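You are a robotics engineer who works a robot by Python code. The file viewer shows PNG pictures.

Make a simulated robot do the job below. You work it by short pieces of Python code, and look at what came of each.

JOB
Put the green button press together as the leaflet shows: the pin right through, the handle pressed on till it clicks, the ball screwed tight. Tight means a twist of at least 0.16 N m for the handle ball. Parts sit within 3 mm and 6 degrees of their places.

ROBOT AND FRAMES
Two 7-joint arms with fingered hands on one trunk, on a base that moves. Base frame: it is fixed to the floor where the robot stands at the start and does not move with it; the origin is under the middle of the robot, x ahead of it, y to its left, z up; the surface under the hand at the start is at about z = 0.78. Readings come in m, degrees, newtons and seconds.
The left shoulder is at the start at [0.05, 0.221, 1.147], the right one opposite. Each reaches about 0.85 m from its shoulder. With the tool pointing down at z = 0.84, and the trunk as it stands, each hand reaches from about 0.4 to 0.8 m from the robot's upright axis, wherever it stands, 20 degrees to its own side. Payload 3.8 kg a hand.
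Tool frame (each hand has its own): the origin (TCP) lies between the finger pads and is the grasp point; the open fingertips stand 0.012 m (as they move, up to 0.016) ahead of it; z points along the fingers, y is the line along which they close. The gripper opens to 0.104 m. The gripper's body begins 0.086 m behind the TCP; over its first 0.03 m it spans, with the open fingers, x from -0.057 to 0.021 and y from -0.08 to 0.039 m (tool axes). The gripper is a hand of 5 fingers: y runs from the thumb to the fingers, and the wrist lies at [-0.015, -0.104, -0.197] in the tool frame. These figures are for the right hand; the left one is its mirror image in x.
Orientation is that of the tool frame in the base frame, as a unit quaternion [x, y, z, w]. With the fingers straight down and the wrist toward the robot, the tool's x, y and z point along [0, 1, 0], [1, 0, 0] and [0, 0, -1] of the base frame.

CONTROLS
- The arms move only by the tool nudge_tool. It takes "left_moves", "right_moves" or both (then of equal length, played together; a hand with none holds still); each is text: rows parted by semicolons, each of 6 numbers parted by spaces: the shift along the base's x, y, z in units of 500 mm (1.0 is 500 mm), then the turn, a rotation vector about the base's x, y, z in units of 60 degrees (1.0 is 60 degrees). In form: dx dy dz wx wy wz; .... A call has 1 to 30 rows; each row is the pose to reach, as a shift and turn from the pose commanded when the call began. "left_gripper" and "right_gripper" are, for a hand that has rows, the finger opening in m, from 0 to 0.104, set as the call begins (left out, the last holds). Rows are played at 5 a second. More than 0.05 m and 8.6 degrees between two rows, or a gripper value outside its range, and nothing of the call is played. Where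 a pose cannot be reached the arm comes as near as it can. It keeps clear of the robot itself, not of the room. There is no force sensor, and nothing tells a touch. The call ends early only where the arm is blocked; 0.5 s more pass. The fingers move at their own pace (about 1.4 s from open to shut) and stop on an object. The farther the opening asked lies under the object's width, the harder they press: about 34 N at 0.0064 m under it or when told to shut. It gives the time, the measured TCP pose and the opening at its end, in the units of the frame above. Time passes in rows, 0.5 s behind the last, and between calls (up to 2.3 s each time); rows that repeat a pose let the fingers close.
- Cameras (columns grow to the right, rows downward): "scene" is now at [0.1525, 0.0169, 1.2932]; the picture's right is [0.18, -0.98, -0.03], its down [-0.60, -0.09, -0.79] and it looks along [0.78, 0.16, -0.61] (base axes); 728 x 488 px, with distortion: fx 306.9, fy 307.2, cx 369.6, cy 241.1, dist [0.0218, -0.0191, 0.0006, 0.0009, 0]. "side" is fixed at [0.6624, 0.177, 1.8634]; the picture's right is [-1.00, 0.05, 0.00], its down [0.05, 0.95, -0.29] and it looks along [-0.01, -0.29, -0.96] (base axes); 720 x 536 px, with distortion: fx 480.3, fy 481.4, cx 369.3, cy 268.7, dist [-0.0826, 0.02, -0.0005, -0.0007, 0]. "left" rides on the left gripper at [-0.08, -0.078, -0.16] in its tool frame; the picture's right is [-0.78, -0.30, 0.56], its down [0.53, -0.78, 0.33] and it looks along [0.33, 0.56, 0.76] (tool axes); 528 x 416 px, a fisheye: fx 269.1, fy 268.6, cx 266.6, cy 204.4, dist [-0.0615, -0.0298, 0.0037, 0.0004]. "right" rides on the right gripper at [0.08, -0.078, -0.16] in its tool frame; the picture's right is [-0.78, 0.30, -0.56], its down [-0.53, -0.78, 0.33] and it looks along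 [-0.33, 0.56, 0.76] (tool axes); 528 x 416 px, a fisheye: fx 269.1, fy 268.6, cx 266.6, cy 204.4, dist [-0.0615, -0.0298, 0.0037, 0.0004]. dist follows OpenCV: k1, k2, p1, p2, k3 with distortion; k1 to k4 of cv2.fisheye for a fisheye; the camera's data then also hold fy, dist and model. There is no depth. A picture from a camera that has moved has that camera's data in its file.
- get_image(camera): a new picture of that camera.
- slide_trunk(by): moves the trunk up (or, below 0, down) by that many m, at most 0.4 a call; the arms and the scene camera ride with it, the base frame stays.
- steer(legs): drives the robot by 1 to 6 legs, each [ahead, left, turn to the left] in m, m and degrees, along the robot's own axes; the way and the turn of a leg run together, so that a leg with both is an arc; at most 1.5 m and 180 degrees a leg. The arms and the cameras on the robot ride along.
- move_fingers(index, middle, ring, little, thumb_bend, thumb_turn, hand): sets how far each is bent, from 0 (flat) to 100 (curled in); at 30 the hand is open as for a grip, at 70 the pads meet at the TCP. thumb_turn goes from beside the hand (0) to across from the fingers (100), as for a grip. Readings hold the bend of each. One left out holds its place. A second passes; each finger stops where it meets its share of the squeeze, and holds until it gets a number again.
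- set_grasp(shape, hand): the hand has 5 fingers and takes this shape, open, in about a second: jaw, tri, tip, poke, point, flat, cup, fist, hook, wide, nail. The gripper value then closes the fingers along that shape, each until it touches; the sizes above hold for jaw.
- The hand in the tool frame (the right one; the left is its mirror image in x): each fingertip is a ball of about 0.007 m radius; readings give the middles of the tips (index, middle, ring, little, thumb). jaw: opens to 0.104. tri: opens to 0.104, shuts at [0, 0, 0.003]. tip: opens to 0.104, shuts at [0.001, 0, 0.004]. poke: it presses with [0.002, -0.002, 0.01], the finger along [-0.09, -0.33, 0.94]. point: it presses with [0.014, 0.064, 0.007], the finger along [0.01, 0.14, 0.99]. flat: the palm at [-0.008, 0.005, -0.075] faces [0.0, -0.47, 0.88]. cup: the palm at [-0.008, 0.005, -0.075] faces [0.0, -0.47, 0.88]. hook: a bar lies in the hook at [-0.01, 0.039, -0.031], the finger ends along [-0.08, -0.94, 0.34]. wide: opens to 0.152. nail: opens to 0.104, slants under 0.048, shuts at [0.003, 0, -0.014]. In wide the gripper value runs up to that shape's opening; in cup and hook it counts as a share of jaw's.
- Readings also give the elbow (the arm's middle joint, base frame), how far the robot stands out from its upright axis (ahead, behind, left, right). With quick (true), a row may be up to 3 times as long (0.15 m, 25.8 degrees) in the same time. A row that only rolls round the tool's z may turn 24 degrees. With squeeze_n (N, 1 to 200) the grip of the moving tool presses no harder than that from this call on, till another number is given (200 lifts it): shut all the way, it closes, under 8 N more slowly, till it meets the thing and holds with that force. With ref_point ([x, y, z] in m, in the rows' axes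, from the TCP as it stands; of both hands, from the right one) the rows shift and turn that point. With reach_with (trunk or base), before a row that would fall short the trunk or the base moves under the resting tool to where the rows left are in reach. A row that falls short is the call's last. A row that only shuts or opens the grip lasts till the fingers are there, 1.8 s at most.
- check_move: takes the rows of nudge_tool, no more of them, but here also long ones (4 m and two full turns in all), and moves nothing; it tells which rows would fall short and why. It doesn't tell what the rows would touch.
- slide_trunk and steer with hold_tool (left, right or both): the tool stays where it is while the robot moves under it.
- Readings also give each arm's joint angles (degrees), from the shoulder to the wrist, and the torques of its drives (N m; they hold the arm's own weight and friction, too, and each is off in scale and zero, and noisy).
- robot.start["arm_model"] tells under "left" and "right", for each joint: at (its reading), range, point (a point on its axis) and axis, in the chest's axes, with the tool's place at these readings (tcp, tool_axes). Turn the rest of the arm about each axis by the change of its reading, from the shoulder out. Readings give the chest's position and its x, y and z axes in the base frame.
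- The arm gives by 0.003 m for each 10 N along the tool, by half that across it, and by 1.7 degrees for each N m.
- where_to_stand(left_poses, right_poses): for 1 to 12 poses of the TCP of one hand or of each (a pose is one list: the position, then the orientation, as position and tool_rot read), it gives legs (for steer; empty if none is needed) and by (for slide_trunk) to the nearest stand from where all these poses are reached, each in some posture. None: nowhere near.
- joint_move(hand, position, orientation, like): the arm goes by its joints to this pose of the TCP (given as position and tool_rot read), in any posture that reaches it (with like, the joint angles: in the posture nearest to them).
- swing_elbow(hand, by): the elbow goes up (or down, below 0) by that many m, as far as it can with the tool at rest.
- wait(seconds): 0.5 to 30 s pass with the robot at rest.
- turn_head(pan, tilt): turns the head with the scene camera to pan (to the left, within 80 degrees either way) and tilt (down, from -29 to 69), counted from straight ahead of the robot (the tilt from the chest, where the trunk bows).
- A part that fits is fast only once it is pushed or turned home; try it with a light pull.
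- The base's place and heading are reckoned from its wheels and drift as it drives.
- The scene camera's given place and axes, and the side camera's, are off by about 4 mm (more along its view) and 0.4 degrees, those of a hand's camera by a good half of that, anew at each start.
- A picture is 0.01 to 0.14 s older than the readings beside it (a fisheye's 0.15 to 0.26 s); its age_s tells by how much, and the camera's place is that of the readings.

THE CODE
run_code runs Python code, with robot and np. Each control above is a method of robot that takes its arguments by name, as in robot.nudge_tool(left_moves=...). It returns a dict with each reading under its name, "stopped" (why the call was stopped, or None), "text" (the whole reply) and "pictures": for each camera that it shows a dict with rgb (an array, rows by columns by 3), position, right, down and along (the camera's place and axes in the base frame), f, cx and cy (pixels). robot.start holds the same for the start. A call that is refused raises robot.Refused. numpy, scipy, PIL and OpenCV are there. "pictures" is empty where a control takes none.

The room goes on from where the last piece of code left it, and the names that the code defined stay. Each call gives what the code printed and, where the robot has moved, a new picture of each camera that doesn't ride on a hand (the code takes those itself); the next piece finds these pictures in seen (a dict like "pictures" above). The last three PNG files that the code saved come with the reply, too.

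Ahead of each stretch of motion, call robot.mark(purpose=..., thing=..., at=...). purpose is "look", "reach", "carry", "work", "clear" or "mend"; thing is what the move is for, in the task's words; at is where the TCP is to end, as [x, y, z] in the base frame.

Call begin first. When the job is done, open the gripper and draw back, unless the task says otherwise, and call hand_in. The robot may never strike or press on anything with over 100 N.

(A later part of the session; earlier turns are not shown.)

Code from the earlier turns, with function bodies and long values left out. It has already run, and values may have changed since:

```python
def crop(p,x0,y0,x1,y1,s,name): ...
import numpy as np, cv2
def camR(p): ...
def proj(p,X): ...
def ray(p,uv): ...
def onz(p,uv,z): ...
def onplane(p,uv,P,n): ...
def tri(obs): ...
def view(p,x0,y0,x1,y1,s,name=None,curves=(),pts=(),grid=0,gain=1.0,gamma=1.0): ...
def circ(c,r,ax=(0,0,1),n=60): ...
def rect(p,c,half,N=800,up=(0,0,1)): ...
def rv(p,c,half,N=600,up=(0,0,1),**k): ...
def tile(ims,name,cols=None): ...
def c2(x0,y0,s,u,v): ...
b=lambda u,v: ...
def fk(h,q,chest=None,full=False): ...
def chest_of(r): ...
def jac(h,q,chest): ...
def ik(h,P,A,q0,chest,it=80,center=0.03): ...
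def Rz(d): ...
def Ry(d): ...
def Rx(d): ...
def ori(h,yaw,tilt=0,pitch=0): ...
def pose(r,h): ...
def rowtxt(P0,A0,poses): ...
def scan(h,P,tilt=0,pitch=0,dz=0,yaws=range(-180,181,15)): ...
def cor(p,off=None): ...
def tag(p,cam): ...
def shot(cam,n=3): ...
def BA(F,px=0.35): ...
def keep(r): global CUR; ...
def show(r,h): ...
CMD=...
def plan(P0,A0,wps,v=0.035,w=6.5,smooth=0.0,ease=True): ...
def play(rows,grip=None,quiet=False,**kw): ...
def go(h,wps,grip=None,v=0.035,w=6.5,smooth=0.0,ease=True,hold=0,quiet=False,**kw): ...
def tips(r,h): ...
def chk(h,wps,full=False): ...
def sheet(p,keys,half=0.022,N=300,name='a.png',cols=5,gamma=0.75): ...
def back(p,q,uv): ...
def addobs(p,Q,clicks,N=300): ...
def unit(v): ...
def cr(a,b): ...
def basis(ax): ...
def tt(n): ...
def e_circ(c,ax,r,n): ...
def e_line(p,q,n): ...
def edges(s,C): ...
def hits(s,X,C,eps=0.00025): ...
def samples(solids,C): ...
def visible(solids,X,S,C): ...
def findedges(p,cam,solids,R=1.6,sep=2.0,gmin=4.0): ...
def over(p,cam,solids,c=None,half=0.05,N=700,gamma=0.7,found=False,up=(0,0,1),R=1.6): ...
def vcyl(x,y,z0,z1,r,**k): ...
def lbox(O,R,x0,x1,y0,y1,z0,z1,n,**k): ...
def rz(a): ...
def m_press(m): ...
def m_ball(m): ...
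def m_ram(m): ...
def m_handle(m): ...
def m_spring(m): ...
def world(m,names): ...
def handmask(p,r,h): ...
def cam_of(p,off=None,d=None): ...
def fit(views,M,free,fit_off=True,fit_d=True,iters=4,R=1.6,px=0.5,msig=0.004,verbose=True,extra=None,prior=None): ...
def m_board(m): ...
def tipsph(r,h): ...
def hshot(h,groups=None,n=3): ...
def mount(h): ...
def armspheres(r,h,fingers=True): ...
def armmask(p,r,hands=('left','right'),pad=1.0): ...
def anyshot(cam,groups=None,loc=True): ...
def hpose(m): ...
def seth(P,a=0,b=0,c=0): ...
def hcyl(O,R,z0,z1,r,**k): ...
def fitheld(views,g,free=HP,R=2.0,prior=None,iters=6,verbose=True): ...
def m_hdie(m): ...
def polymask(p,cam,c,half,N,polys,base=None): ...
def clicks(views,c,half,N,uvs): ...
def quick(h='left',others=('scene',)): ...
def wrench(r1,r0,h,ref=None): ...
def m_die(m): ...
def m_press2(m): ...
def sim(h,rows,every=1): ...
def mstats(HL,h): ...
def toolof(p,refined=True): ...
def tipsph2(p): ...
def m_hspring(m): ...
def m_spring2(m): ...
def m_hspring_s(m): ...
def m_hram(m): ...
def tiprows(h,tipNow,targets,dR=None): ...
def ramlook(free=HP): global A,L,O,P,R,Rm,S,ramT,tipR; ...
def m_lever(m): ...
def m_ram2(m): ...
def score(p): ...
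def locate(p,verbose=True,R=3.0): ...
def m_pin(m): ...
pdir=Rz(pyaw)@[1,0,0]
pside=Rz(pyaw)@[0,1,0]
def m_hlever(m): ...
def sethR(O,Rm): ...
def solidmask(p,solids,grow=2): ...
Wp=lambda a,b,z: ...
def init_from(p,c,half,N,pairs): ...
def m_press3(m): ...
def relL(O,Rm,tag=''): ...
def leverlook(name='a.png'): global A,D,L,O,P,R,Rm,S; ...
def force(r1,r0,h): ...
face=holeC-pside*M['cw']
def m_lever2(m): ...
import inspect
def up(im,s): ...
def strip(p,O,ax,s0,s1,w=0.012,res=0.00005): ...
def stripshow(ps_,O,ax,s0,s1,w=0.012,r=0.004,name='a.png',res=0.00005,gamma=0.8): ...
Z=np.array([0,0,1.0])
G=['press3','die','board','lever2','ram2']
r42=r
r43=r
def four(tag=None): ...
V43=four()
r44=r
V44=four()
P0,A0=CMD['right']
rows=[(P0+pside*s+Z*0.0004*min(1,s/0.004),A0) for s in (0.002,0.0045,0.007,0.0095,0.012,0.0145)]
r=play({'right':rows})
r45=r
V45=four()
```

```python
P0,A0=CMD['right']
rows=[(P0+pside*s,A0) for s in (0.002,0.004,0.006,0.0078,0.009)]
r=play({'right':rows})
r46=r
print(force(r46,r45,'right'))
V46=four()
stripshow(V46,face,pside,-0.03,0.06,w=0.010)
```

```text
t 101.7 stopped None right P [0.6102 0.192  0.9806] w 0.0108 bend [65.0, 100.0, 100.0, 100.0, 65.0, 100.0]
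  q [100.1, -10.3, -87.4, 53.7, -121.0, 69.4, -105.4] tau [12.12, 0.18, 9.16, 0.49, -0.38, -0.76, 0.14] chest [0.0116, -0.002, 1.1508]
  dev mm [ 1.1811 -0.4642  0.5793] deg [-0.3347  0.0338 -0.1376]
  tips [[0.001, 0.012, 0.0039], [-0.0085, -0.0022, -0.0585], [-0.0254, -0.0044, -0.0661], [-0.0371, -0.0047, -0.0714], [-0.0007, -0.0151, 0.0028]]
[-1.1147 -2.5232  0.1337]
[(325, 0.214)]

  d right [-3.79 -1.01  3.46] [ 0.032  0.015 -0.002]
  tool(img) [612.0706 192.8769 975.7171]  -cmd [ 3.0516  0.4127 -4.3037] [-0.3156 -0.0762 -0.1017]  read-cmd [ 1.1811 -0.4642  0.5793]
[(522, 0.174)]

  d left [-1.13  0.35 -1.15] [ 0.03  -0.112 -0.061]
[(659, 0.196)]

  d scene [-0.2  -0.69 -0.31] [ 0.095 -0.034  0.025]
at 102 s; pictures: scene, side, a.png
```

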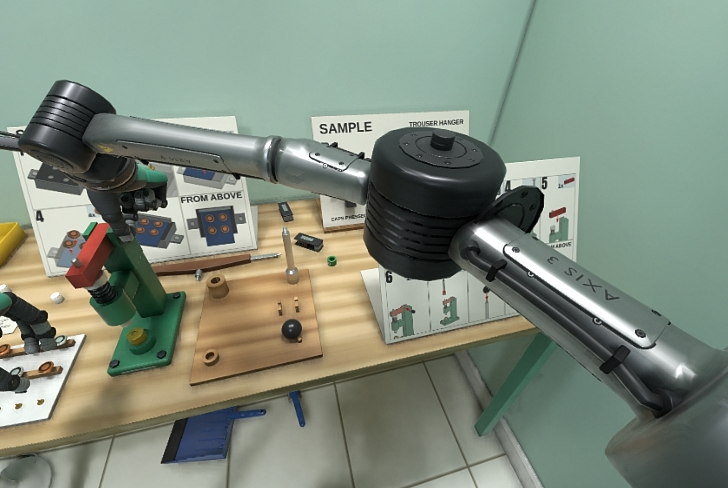

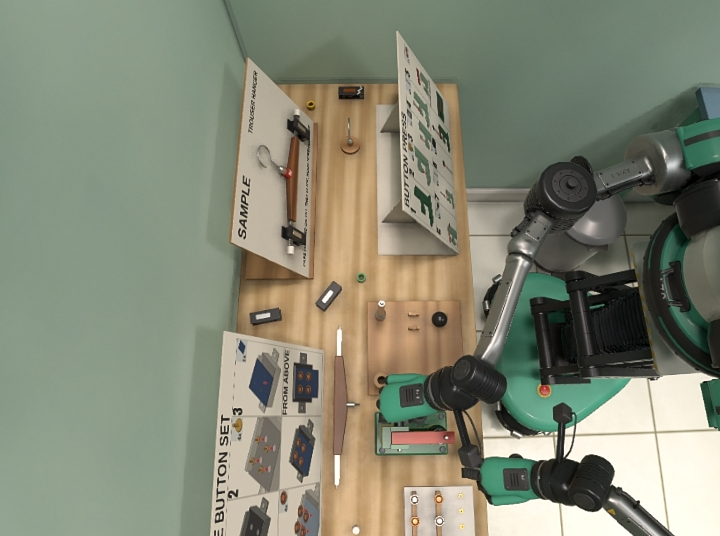

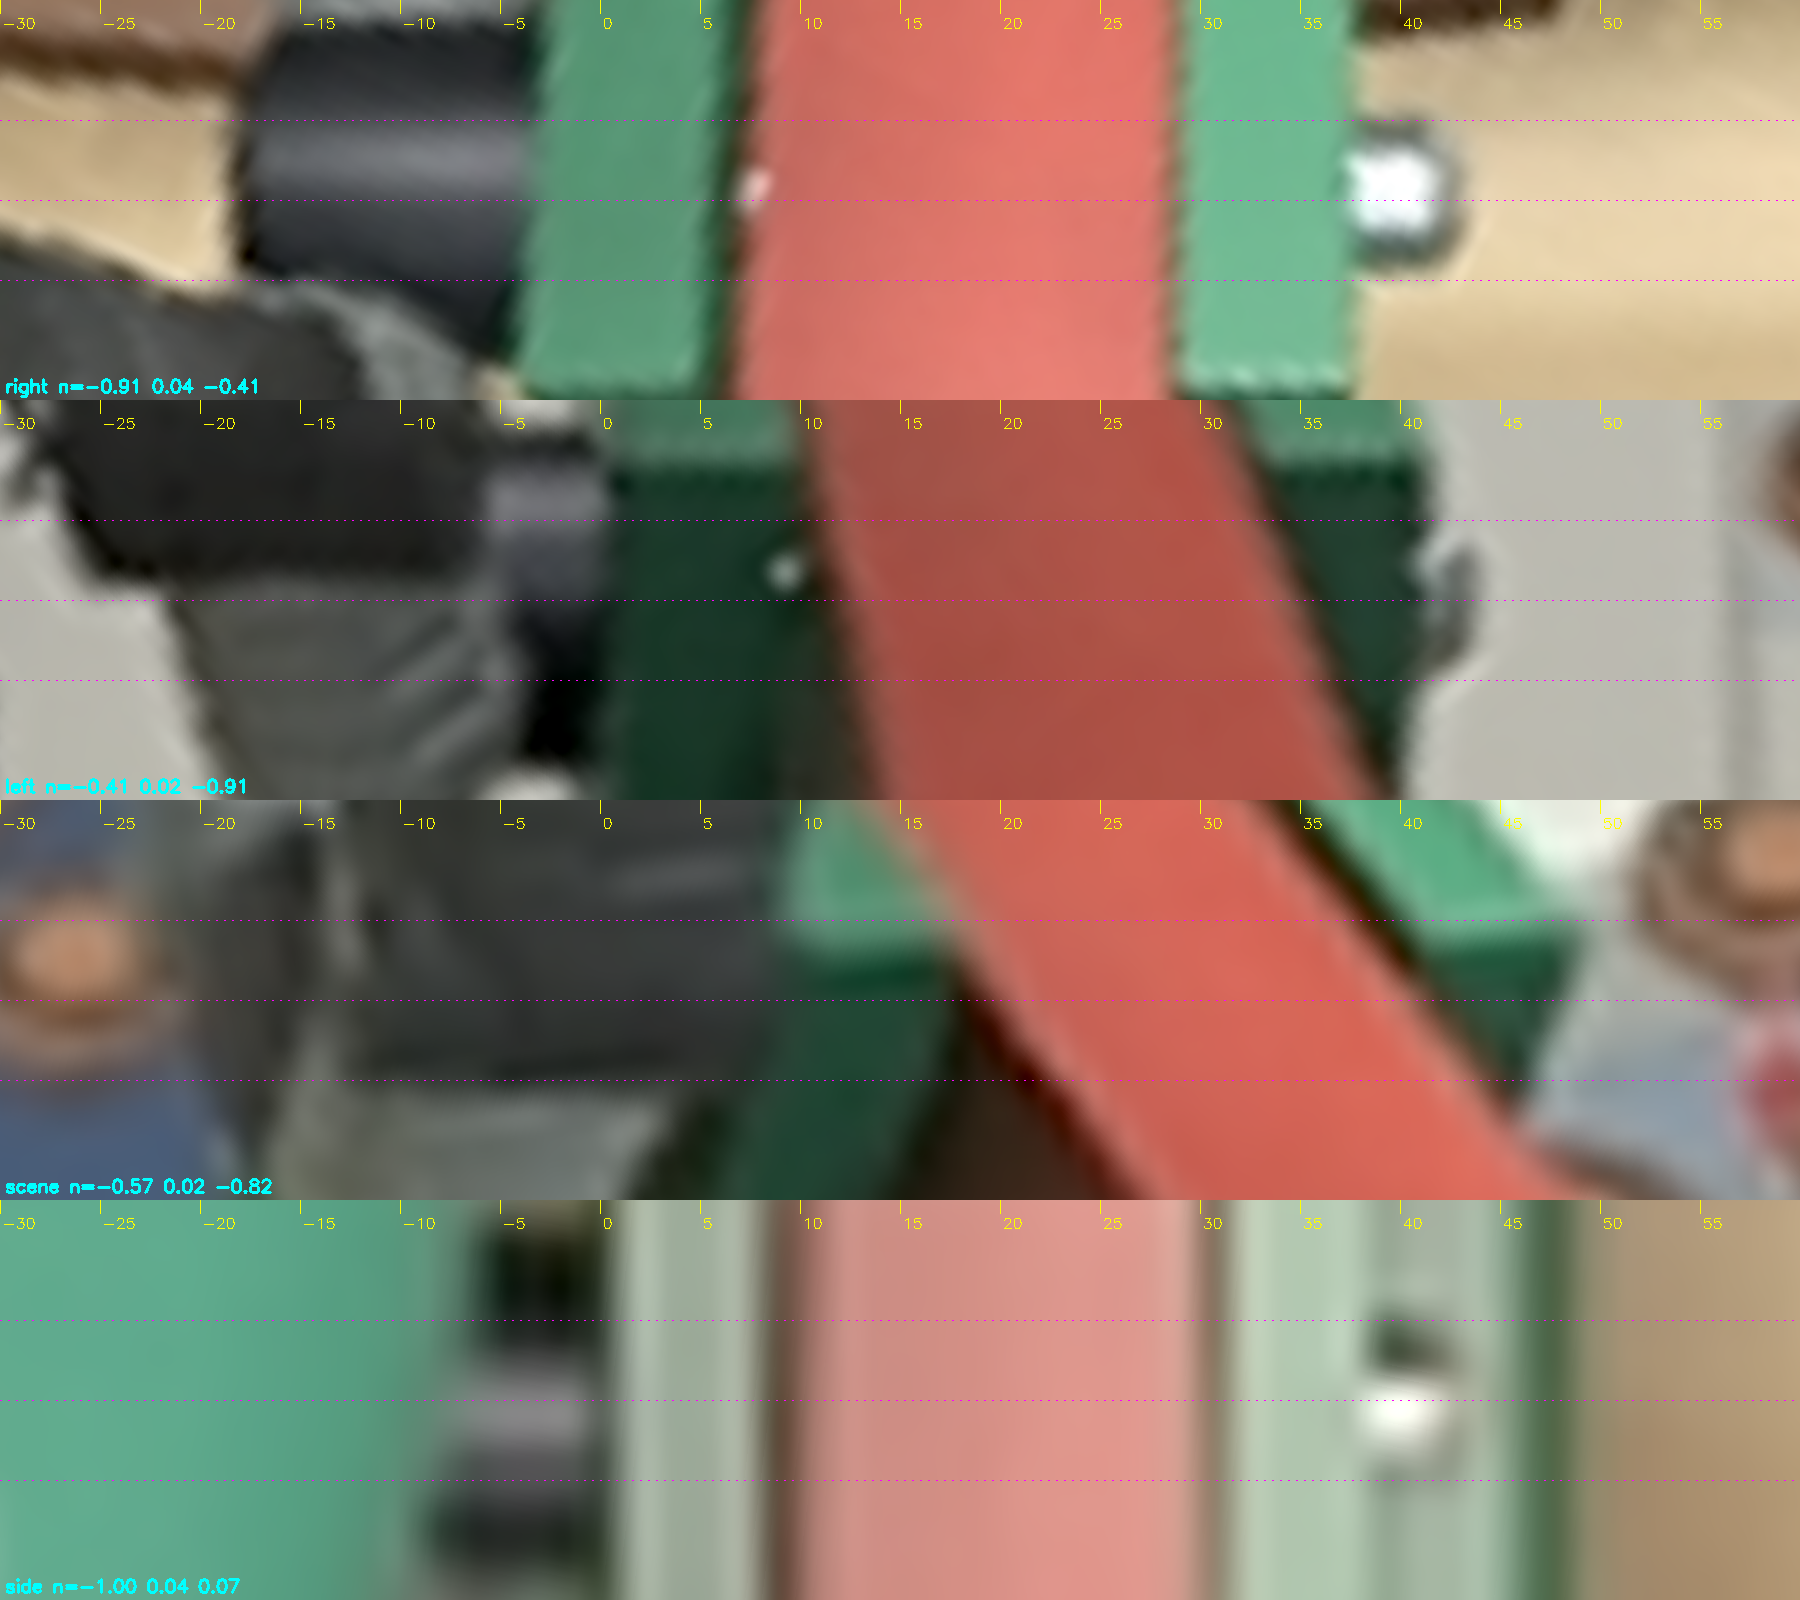

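```python
P0,A0=CMD['right']; Phome=P0-0.002*pside
rows=[(P0+pside*s-pdir*0.0005,A0) for s in (0.0015,0.003,0.004)]
r=play({'right':rows})
r47=r
print(force(r47,r45,'right'))
V47=four()
stripshow([V46[0],V47[0],V46[1],V47[1]],face,pside,-0.03,0.06,w=0.010)
```

```text
t 102.5 stopped None right P [0.6098 0.1926 0.9807] w 0.0108 bend [65.0, 100.0, 100.0, 100.0, 65.0, 100.0]
  q [100.1, -10.9, -87.5, 52.8, -121.0, 69.5, -105.5] tau [11.79, -2.19, 10.11, 1.65, -0.18, -1.42, 0.3] chest [0.0128, -0.0007, 1.1505]
  dev mm [ 1.1108 -3.8818  0.6793] deg [-0.4139  0.1322 -0.2907]
  tips [[0.001, 0.012, 0.0039], [-0.0085, -0.0022, -0.0585], [-0.0254, -0.0044, -0.0661], [-0.0371, -0.0047, -0.0714], [-0.0013, -0.0137, 0.003]]
[-1.3431 -6.2069  0.1614]
[(384, 0.233)]

  d right [-2.36 -0.6   2.11] [0.049 0.052 0.038]
  tool(img) [612.4885 193.7617 975.853 ]  -cmd [ 3.7993 -2.7201 -4.1678] [-0.3895 -0.069  -0.1858]  read-cmd [ 1.1108 -3.8818  0.6793]
[(538, 0.186)]

  d left [-0.72  0.2  -1.35] [ 0.017 -0.092 -0.075]
[(659, 0.189)]

  d scene [-0.08 -0.73 -0.13] [ 0.101 -0.026  0.035]
at 103 s; pictures: scene, side, a.png
```

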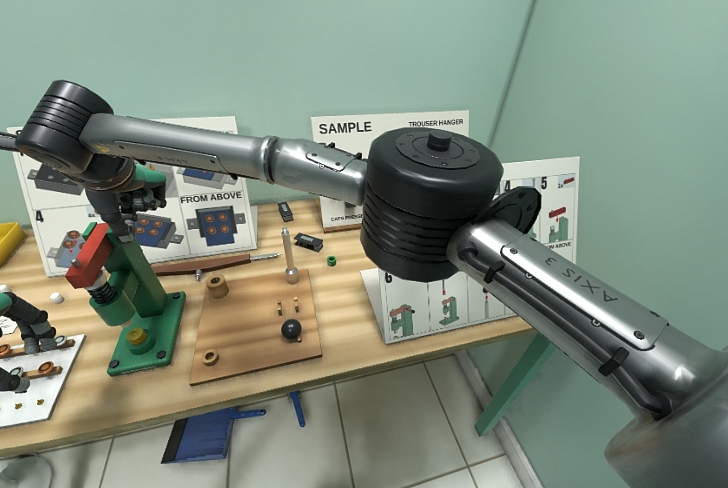

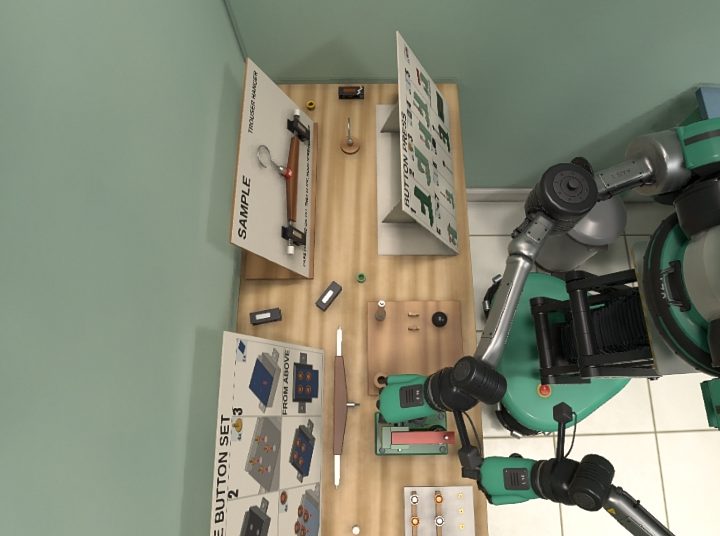

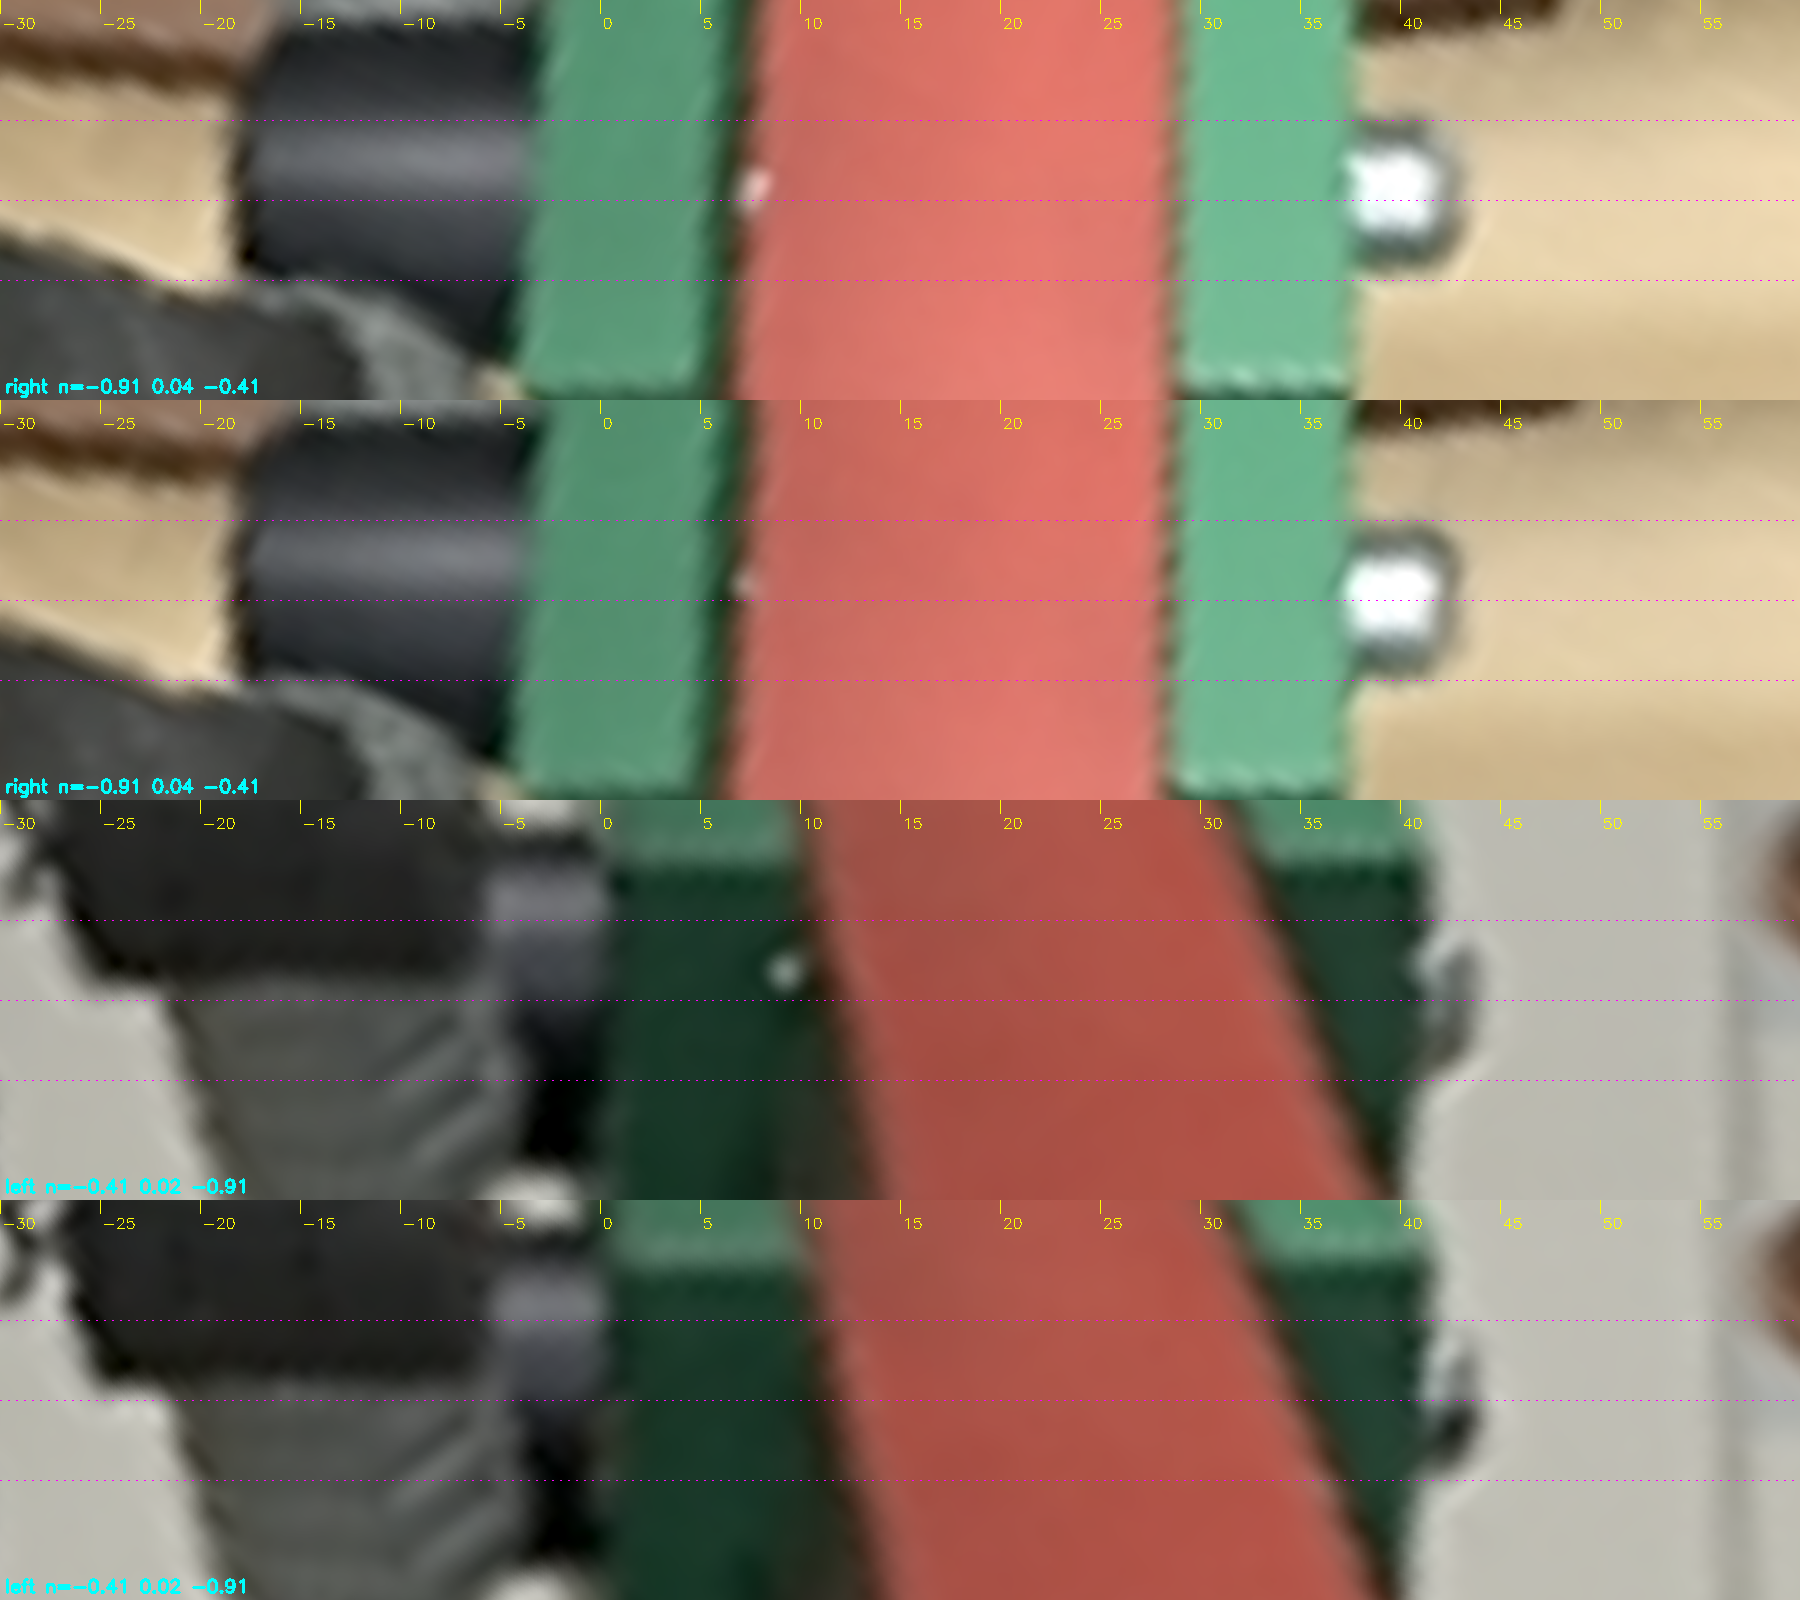

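```python
P0,A0=CMD['right']
rows=[(P0-pside*s,A0) for s in (0.003,0.006,0.008,0.009)]
robot.mark(purpose='work',thing='pin',at=list(map(float,rows[-1][0])))
r=play({'right':rows})
r48=r
print(force(r48,r45,'right'))
V48=four()
stripshow([V47[0],V48[0],V47[1],V48[1]],face,pside,-0.03,0.06,w=0.010)
```

```text
t 103.7 stopped None right P [0.6075 0.1896 0.9805] w 0.011 bend [65.0, 100.0, 100.0, 100.0, 65.0, 100.0]
  q [100.1, -9.0, -87.6, 55.7, -121.1, 69.6, -104.6] tau [11.08, 0.83, 8.91, -0.38, -0.33, -0.07, 0.0] chest [0.0119, 0.0013, 1.1505]
  dev mm [-0.8071  2.11    0.4793] deg [-0.1738  0.0149  0.0239]
  tips [[0.001, 0.012, 0.0039], [-0.0085, -0.0022, -0.0585], [-0.0254, -0.0044, -0.0661], [-0.0371, -0.0047, -0.0714], [0.0005, -0.0143, 0.0025]]
[-0.0742  0.116   1.357 ]
[(308, 0.253)]

  d right [-4.48 -2.66  3.96] [ 0.136 -0.05  -0.019]
  tool(img) [611.1134 191.3794 974.42  ]  -cmd [ 2.8062  3.8894 -5.6008] [-0.2716 -0.0683 -0.0094]  read-cmd [-0.8071  2.11    0.4793]
[(498, 0.183)]

  d left [-0.42  1.47  0.28] [ 0.116 -0.128 -0.032]
[(653, 0.188)]

  d scene [-0.09 -0.85 -0.04] [ 0.111 -0.012  0.03 ]
at 104 s; pictures: scene, side, a.png
```

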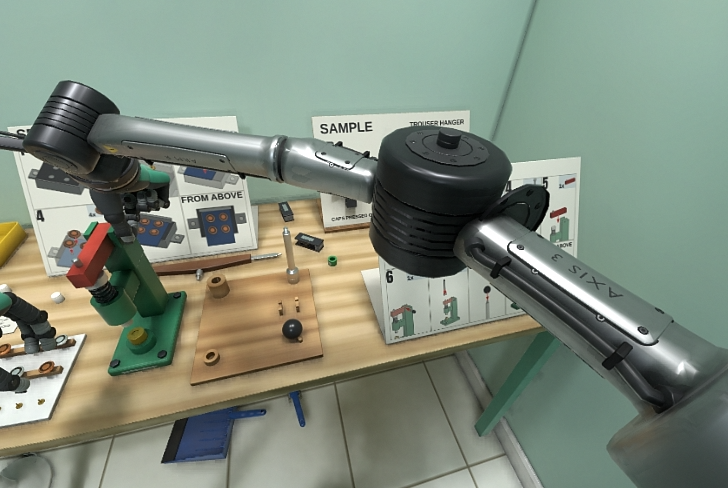

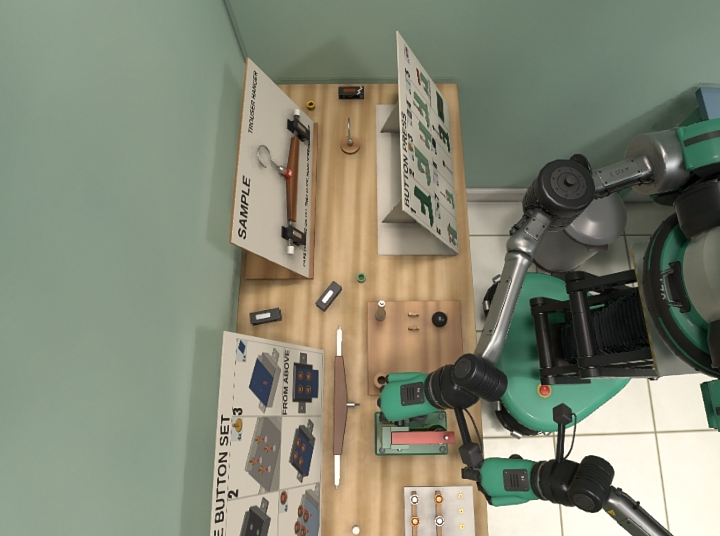

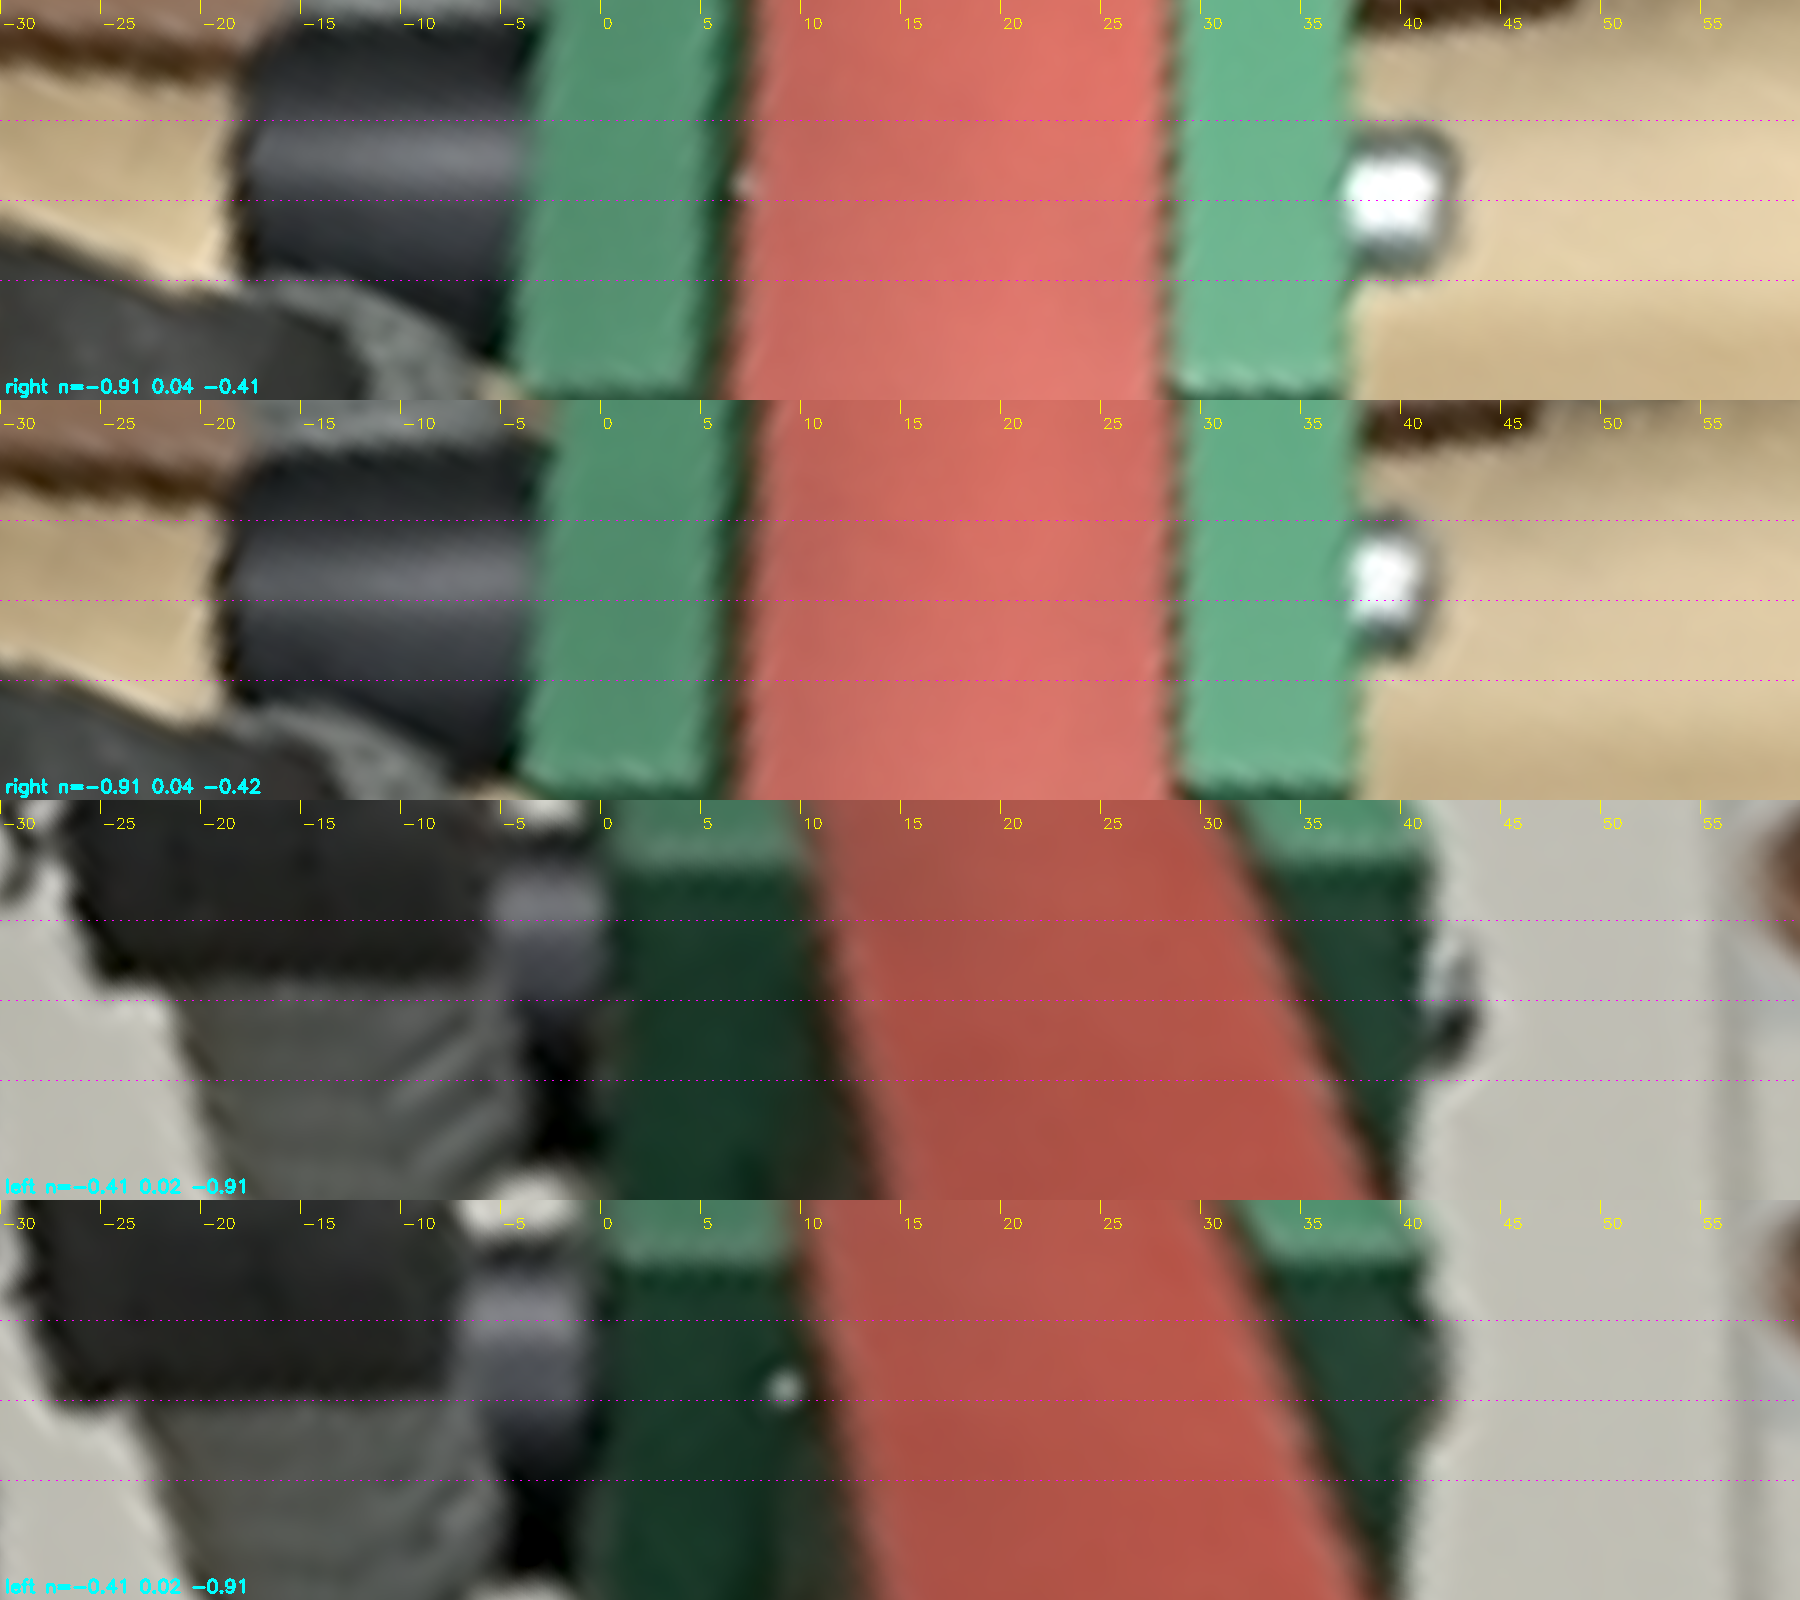

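```python
P0,A0=CMD['right']
rows=[(P0+pside*s+pdir*0.0004,A0) for s in (0.003,0.007,0.011,0.013)]
robot.mark(purpose='work',thing='pin',at=list(map(float,P0+0.002*pside)))
r=play({'right':rows})
r49=r
print(force(r49,r45,'right'))
V49=four()
P1=P0+pside*0.0028+pdir*0.0004
robot.mark(purpose='clear',thing='pin',at=list(map(float,P1)))
r=play({'right':[(P0+pside*0.007+pdir*0.0004,A0),(P1,A0)]},quiet=True)
r=play({'right':[(P1,A0)]},{'right':0.04})
V50=four()
stripshow([V49[0],V50[0],V49[1],V50[1]],face,pside,-0.03,0.06,w=0.010)
```

```text
t 104.8 stopped None right P [0.6078 0.1953 0.9804] w 0.011 bend [65.0, 100.0, 100.0, 100.0, 65.0, 100.0]
  q [100.2, -11.8, -87.6, 51.7, -120.9, 69.5, -105.6] tau [11.98, -3.65, 10.08, 3.2, 0.09, -1.95, 0.31] chest [0.0119, -0.0012, 1.15]
  dev mm [-1.4586 -5.1613  0.3793] deg [-0.5853 -0.0182 -0.3866]
  tips [[0.001, 0.012, 0.0039], [-0.0085, -0.0022, -0.0585], [-0.0254, -0.0044, -0.0661], [-0.0371, -0.0047, -0.0714], [-0.0032, -0.0138, 0.0029]]
[-0.5989 -8.651  -0.1972]
[(321, 0.279)]

  d right [-2.39 -2.    3.19] [ 0.166 -0.121 -0.115]
  tool(img) [611.7664 195.6487 975.9102]  -cmd [ 2.5078 -4.8126 -4.1105] [-0.545   0.0015 -0.5245]  read-cmd [-1.4586 -5.1613  0.3793]
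[(555, 0.193)]

  d left [-0.92 -0.14 -0.33] [ 0.007 -0.136 -0.002]
[(659, 0.208)]

  d scene [ 0.11 -0.86 -0.25] [ 0.113 -0.043  0.026]
t 107.5 stopped None right P [0.6082 0.1918 0.9803] w 0.0414 bend [54.0, 93.0, 95.0, 97.0, 55.0, 100.0]
  q [100.2, -9.8, -87.6, 54.5, -120.9, 69.4, -105.0] tau [11.53, 1.1, 9.02, 0.13, -0.5, -0.23, 0.04] chest [0.0126, 0.0017, 1.1509]
  dev mm [-0.6256  1.5295  0.2793] deg [-0.1762 -0.1463  0.0074]
  tips [[-0.0004, 0.0275, 0.0035], [-0.0096, -0.004, -0.0471], [-0.0256, -0.007, -0.0563], [-0.0361, -0.0091, -0.061], [0.0, -0.0286, 0.0026]]
[(319, 0.232)]

  d right [-4.37 -1.12  3.36] [ 0.131 -0.035 -0.067]
  tool(img) [611.5753 193.0453 975.0374]  -cmd [ 2.7497  2.7748 -4.9833] [-0.2319 -0.0629 -0.0108]  read-cmd [-0.6256  1.5295  0.2793]
[(508, 0.21)]

  d left [-1.8   1.15  0.28] [ 0.072 -0.109 -0.047]
[(648, 0.195)]

  d scene [ 0.1  -0.91 -0.15] [ 0.119 -0.024  0.027]
at 108 s; pictures: scene, side, a.png
```

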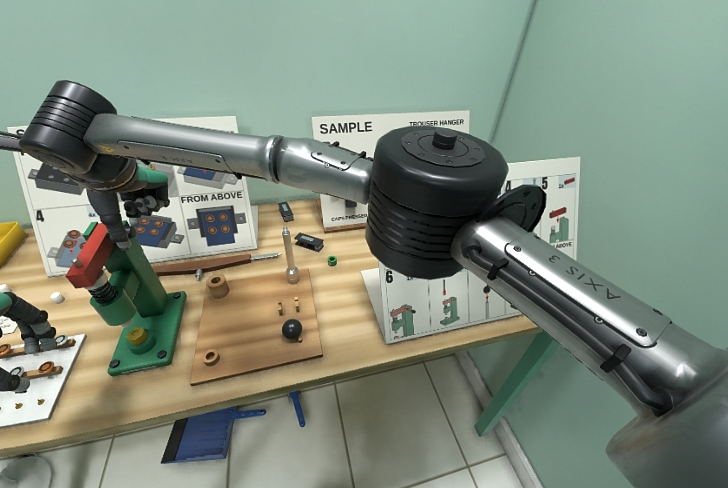

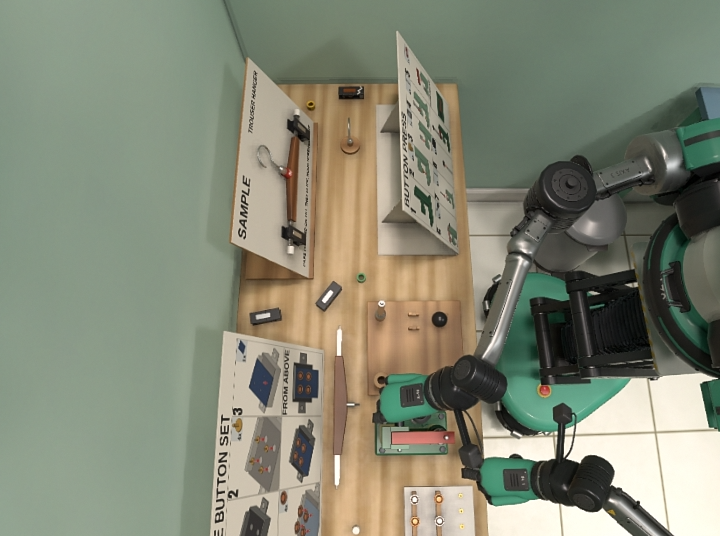

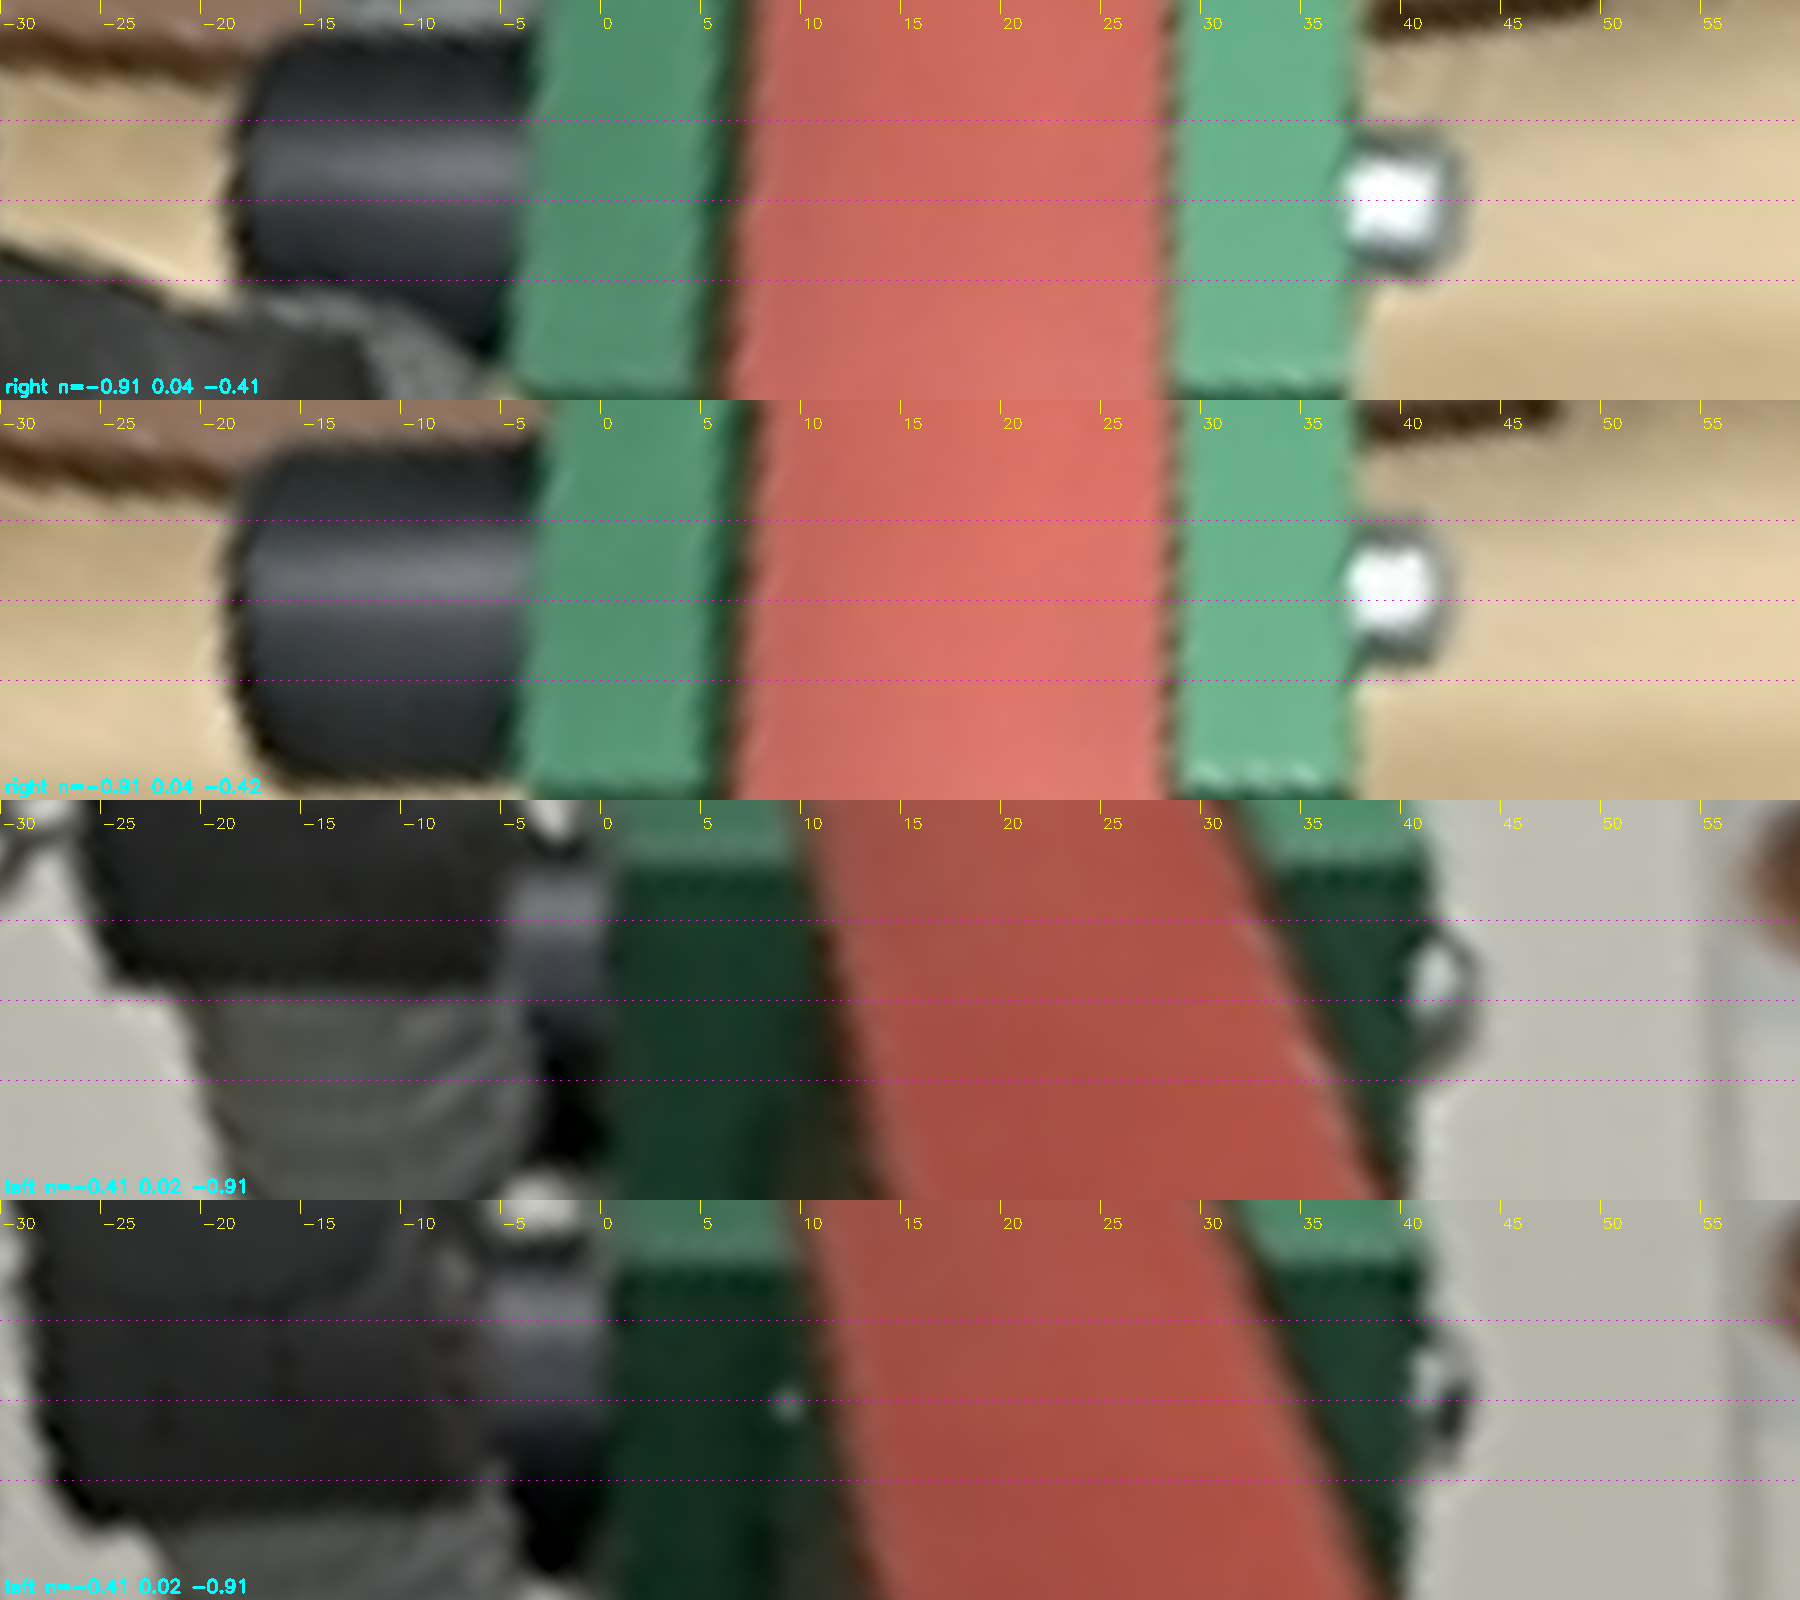

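```python
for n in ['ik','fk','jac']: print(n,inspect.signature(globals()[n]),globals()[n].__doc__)
import dis
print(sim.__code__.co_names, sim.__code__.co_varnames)
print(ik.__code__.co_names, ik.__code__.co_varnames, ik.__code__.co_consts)
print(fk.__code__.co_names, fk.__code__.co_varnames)
from scipy.spatial.transform import Rotation as Rot
def pq(P,A): return list(map(float,P))+list(map(float,Rot.from_matrix(A).as_quat()))
stud=np.array([0.5328,0.228,0.986])
for yaw in (0,15,30,45):
    w=robot.where_to_stand(right_poses=[pq(stud+[0,0,z],ori('right',yaw,0)) for z in (0.09,0.13,0.17)])
    print(yaw,{k:v for k,v in w.items() if k!='pictures'})
for zz in (0.14,0.18):
  w=robot.where_to_stand(left_poses=[pq(stud+[0,0,zz],ori('left',yaw,0)) for yaw in (-110,-80,-40,0,40,80,110)]+[pq([0.4948,-0.0155,0.805],ori('left',-30,0))])
  print({k:v for k,v in w.items() if k!='pictures'})
```

```text
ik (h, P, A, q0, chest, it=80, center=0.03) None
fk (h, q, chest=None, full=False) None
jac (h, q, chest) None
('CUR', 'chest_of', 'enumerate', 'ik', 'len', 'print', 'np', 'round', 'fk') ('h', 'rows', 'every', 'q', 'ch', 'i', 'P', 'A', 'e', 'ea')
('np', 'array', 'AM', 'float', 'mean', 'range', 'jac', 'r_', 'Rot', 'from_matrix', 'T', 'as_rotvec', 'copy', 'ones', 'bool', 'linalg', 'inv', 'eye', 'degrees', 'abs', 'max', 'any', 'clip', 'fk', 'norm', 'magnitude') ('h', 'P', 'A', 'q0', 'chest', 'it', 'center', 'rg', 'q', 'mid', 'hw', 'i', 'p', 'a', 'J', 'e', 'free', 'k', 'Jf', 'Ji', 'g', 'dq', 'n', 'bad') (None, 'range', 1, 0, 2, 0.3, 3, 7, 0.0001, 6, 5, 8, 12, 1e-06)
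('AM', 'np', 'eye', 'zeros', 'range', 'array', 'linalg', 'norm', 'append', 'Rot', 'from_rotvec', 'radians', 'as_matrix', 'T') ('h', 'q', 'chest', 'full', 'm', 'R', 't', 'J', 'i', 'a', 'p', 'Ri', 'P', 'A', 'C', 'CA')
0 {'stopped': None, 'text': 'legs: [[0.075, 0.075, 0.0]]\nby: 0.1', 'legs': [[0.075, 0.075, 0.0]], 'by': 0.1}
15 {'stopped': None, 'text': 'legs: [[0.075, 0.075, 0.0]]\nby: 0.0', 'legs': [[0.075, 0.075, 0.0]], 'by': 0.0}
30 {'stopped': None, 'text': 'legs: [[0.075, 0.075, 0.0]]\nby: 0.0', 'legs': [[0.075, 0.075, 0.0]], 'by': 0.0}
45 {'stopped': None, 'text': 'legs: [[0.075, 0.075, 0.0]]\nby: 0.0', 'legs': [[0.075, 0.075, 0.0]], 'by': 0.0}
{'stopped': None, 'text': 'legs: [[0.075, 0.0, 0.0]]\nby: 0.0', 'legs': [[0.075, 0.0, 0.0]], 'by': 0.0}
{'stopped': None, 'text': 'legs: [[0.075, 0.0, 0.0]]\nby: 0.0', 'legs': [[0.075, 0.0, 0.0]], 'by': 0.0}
at 108 s; pictures: scene, side
```

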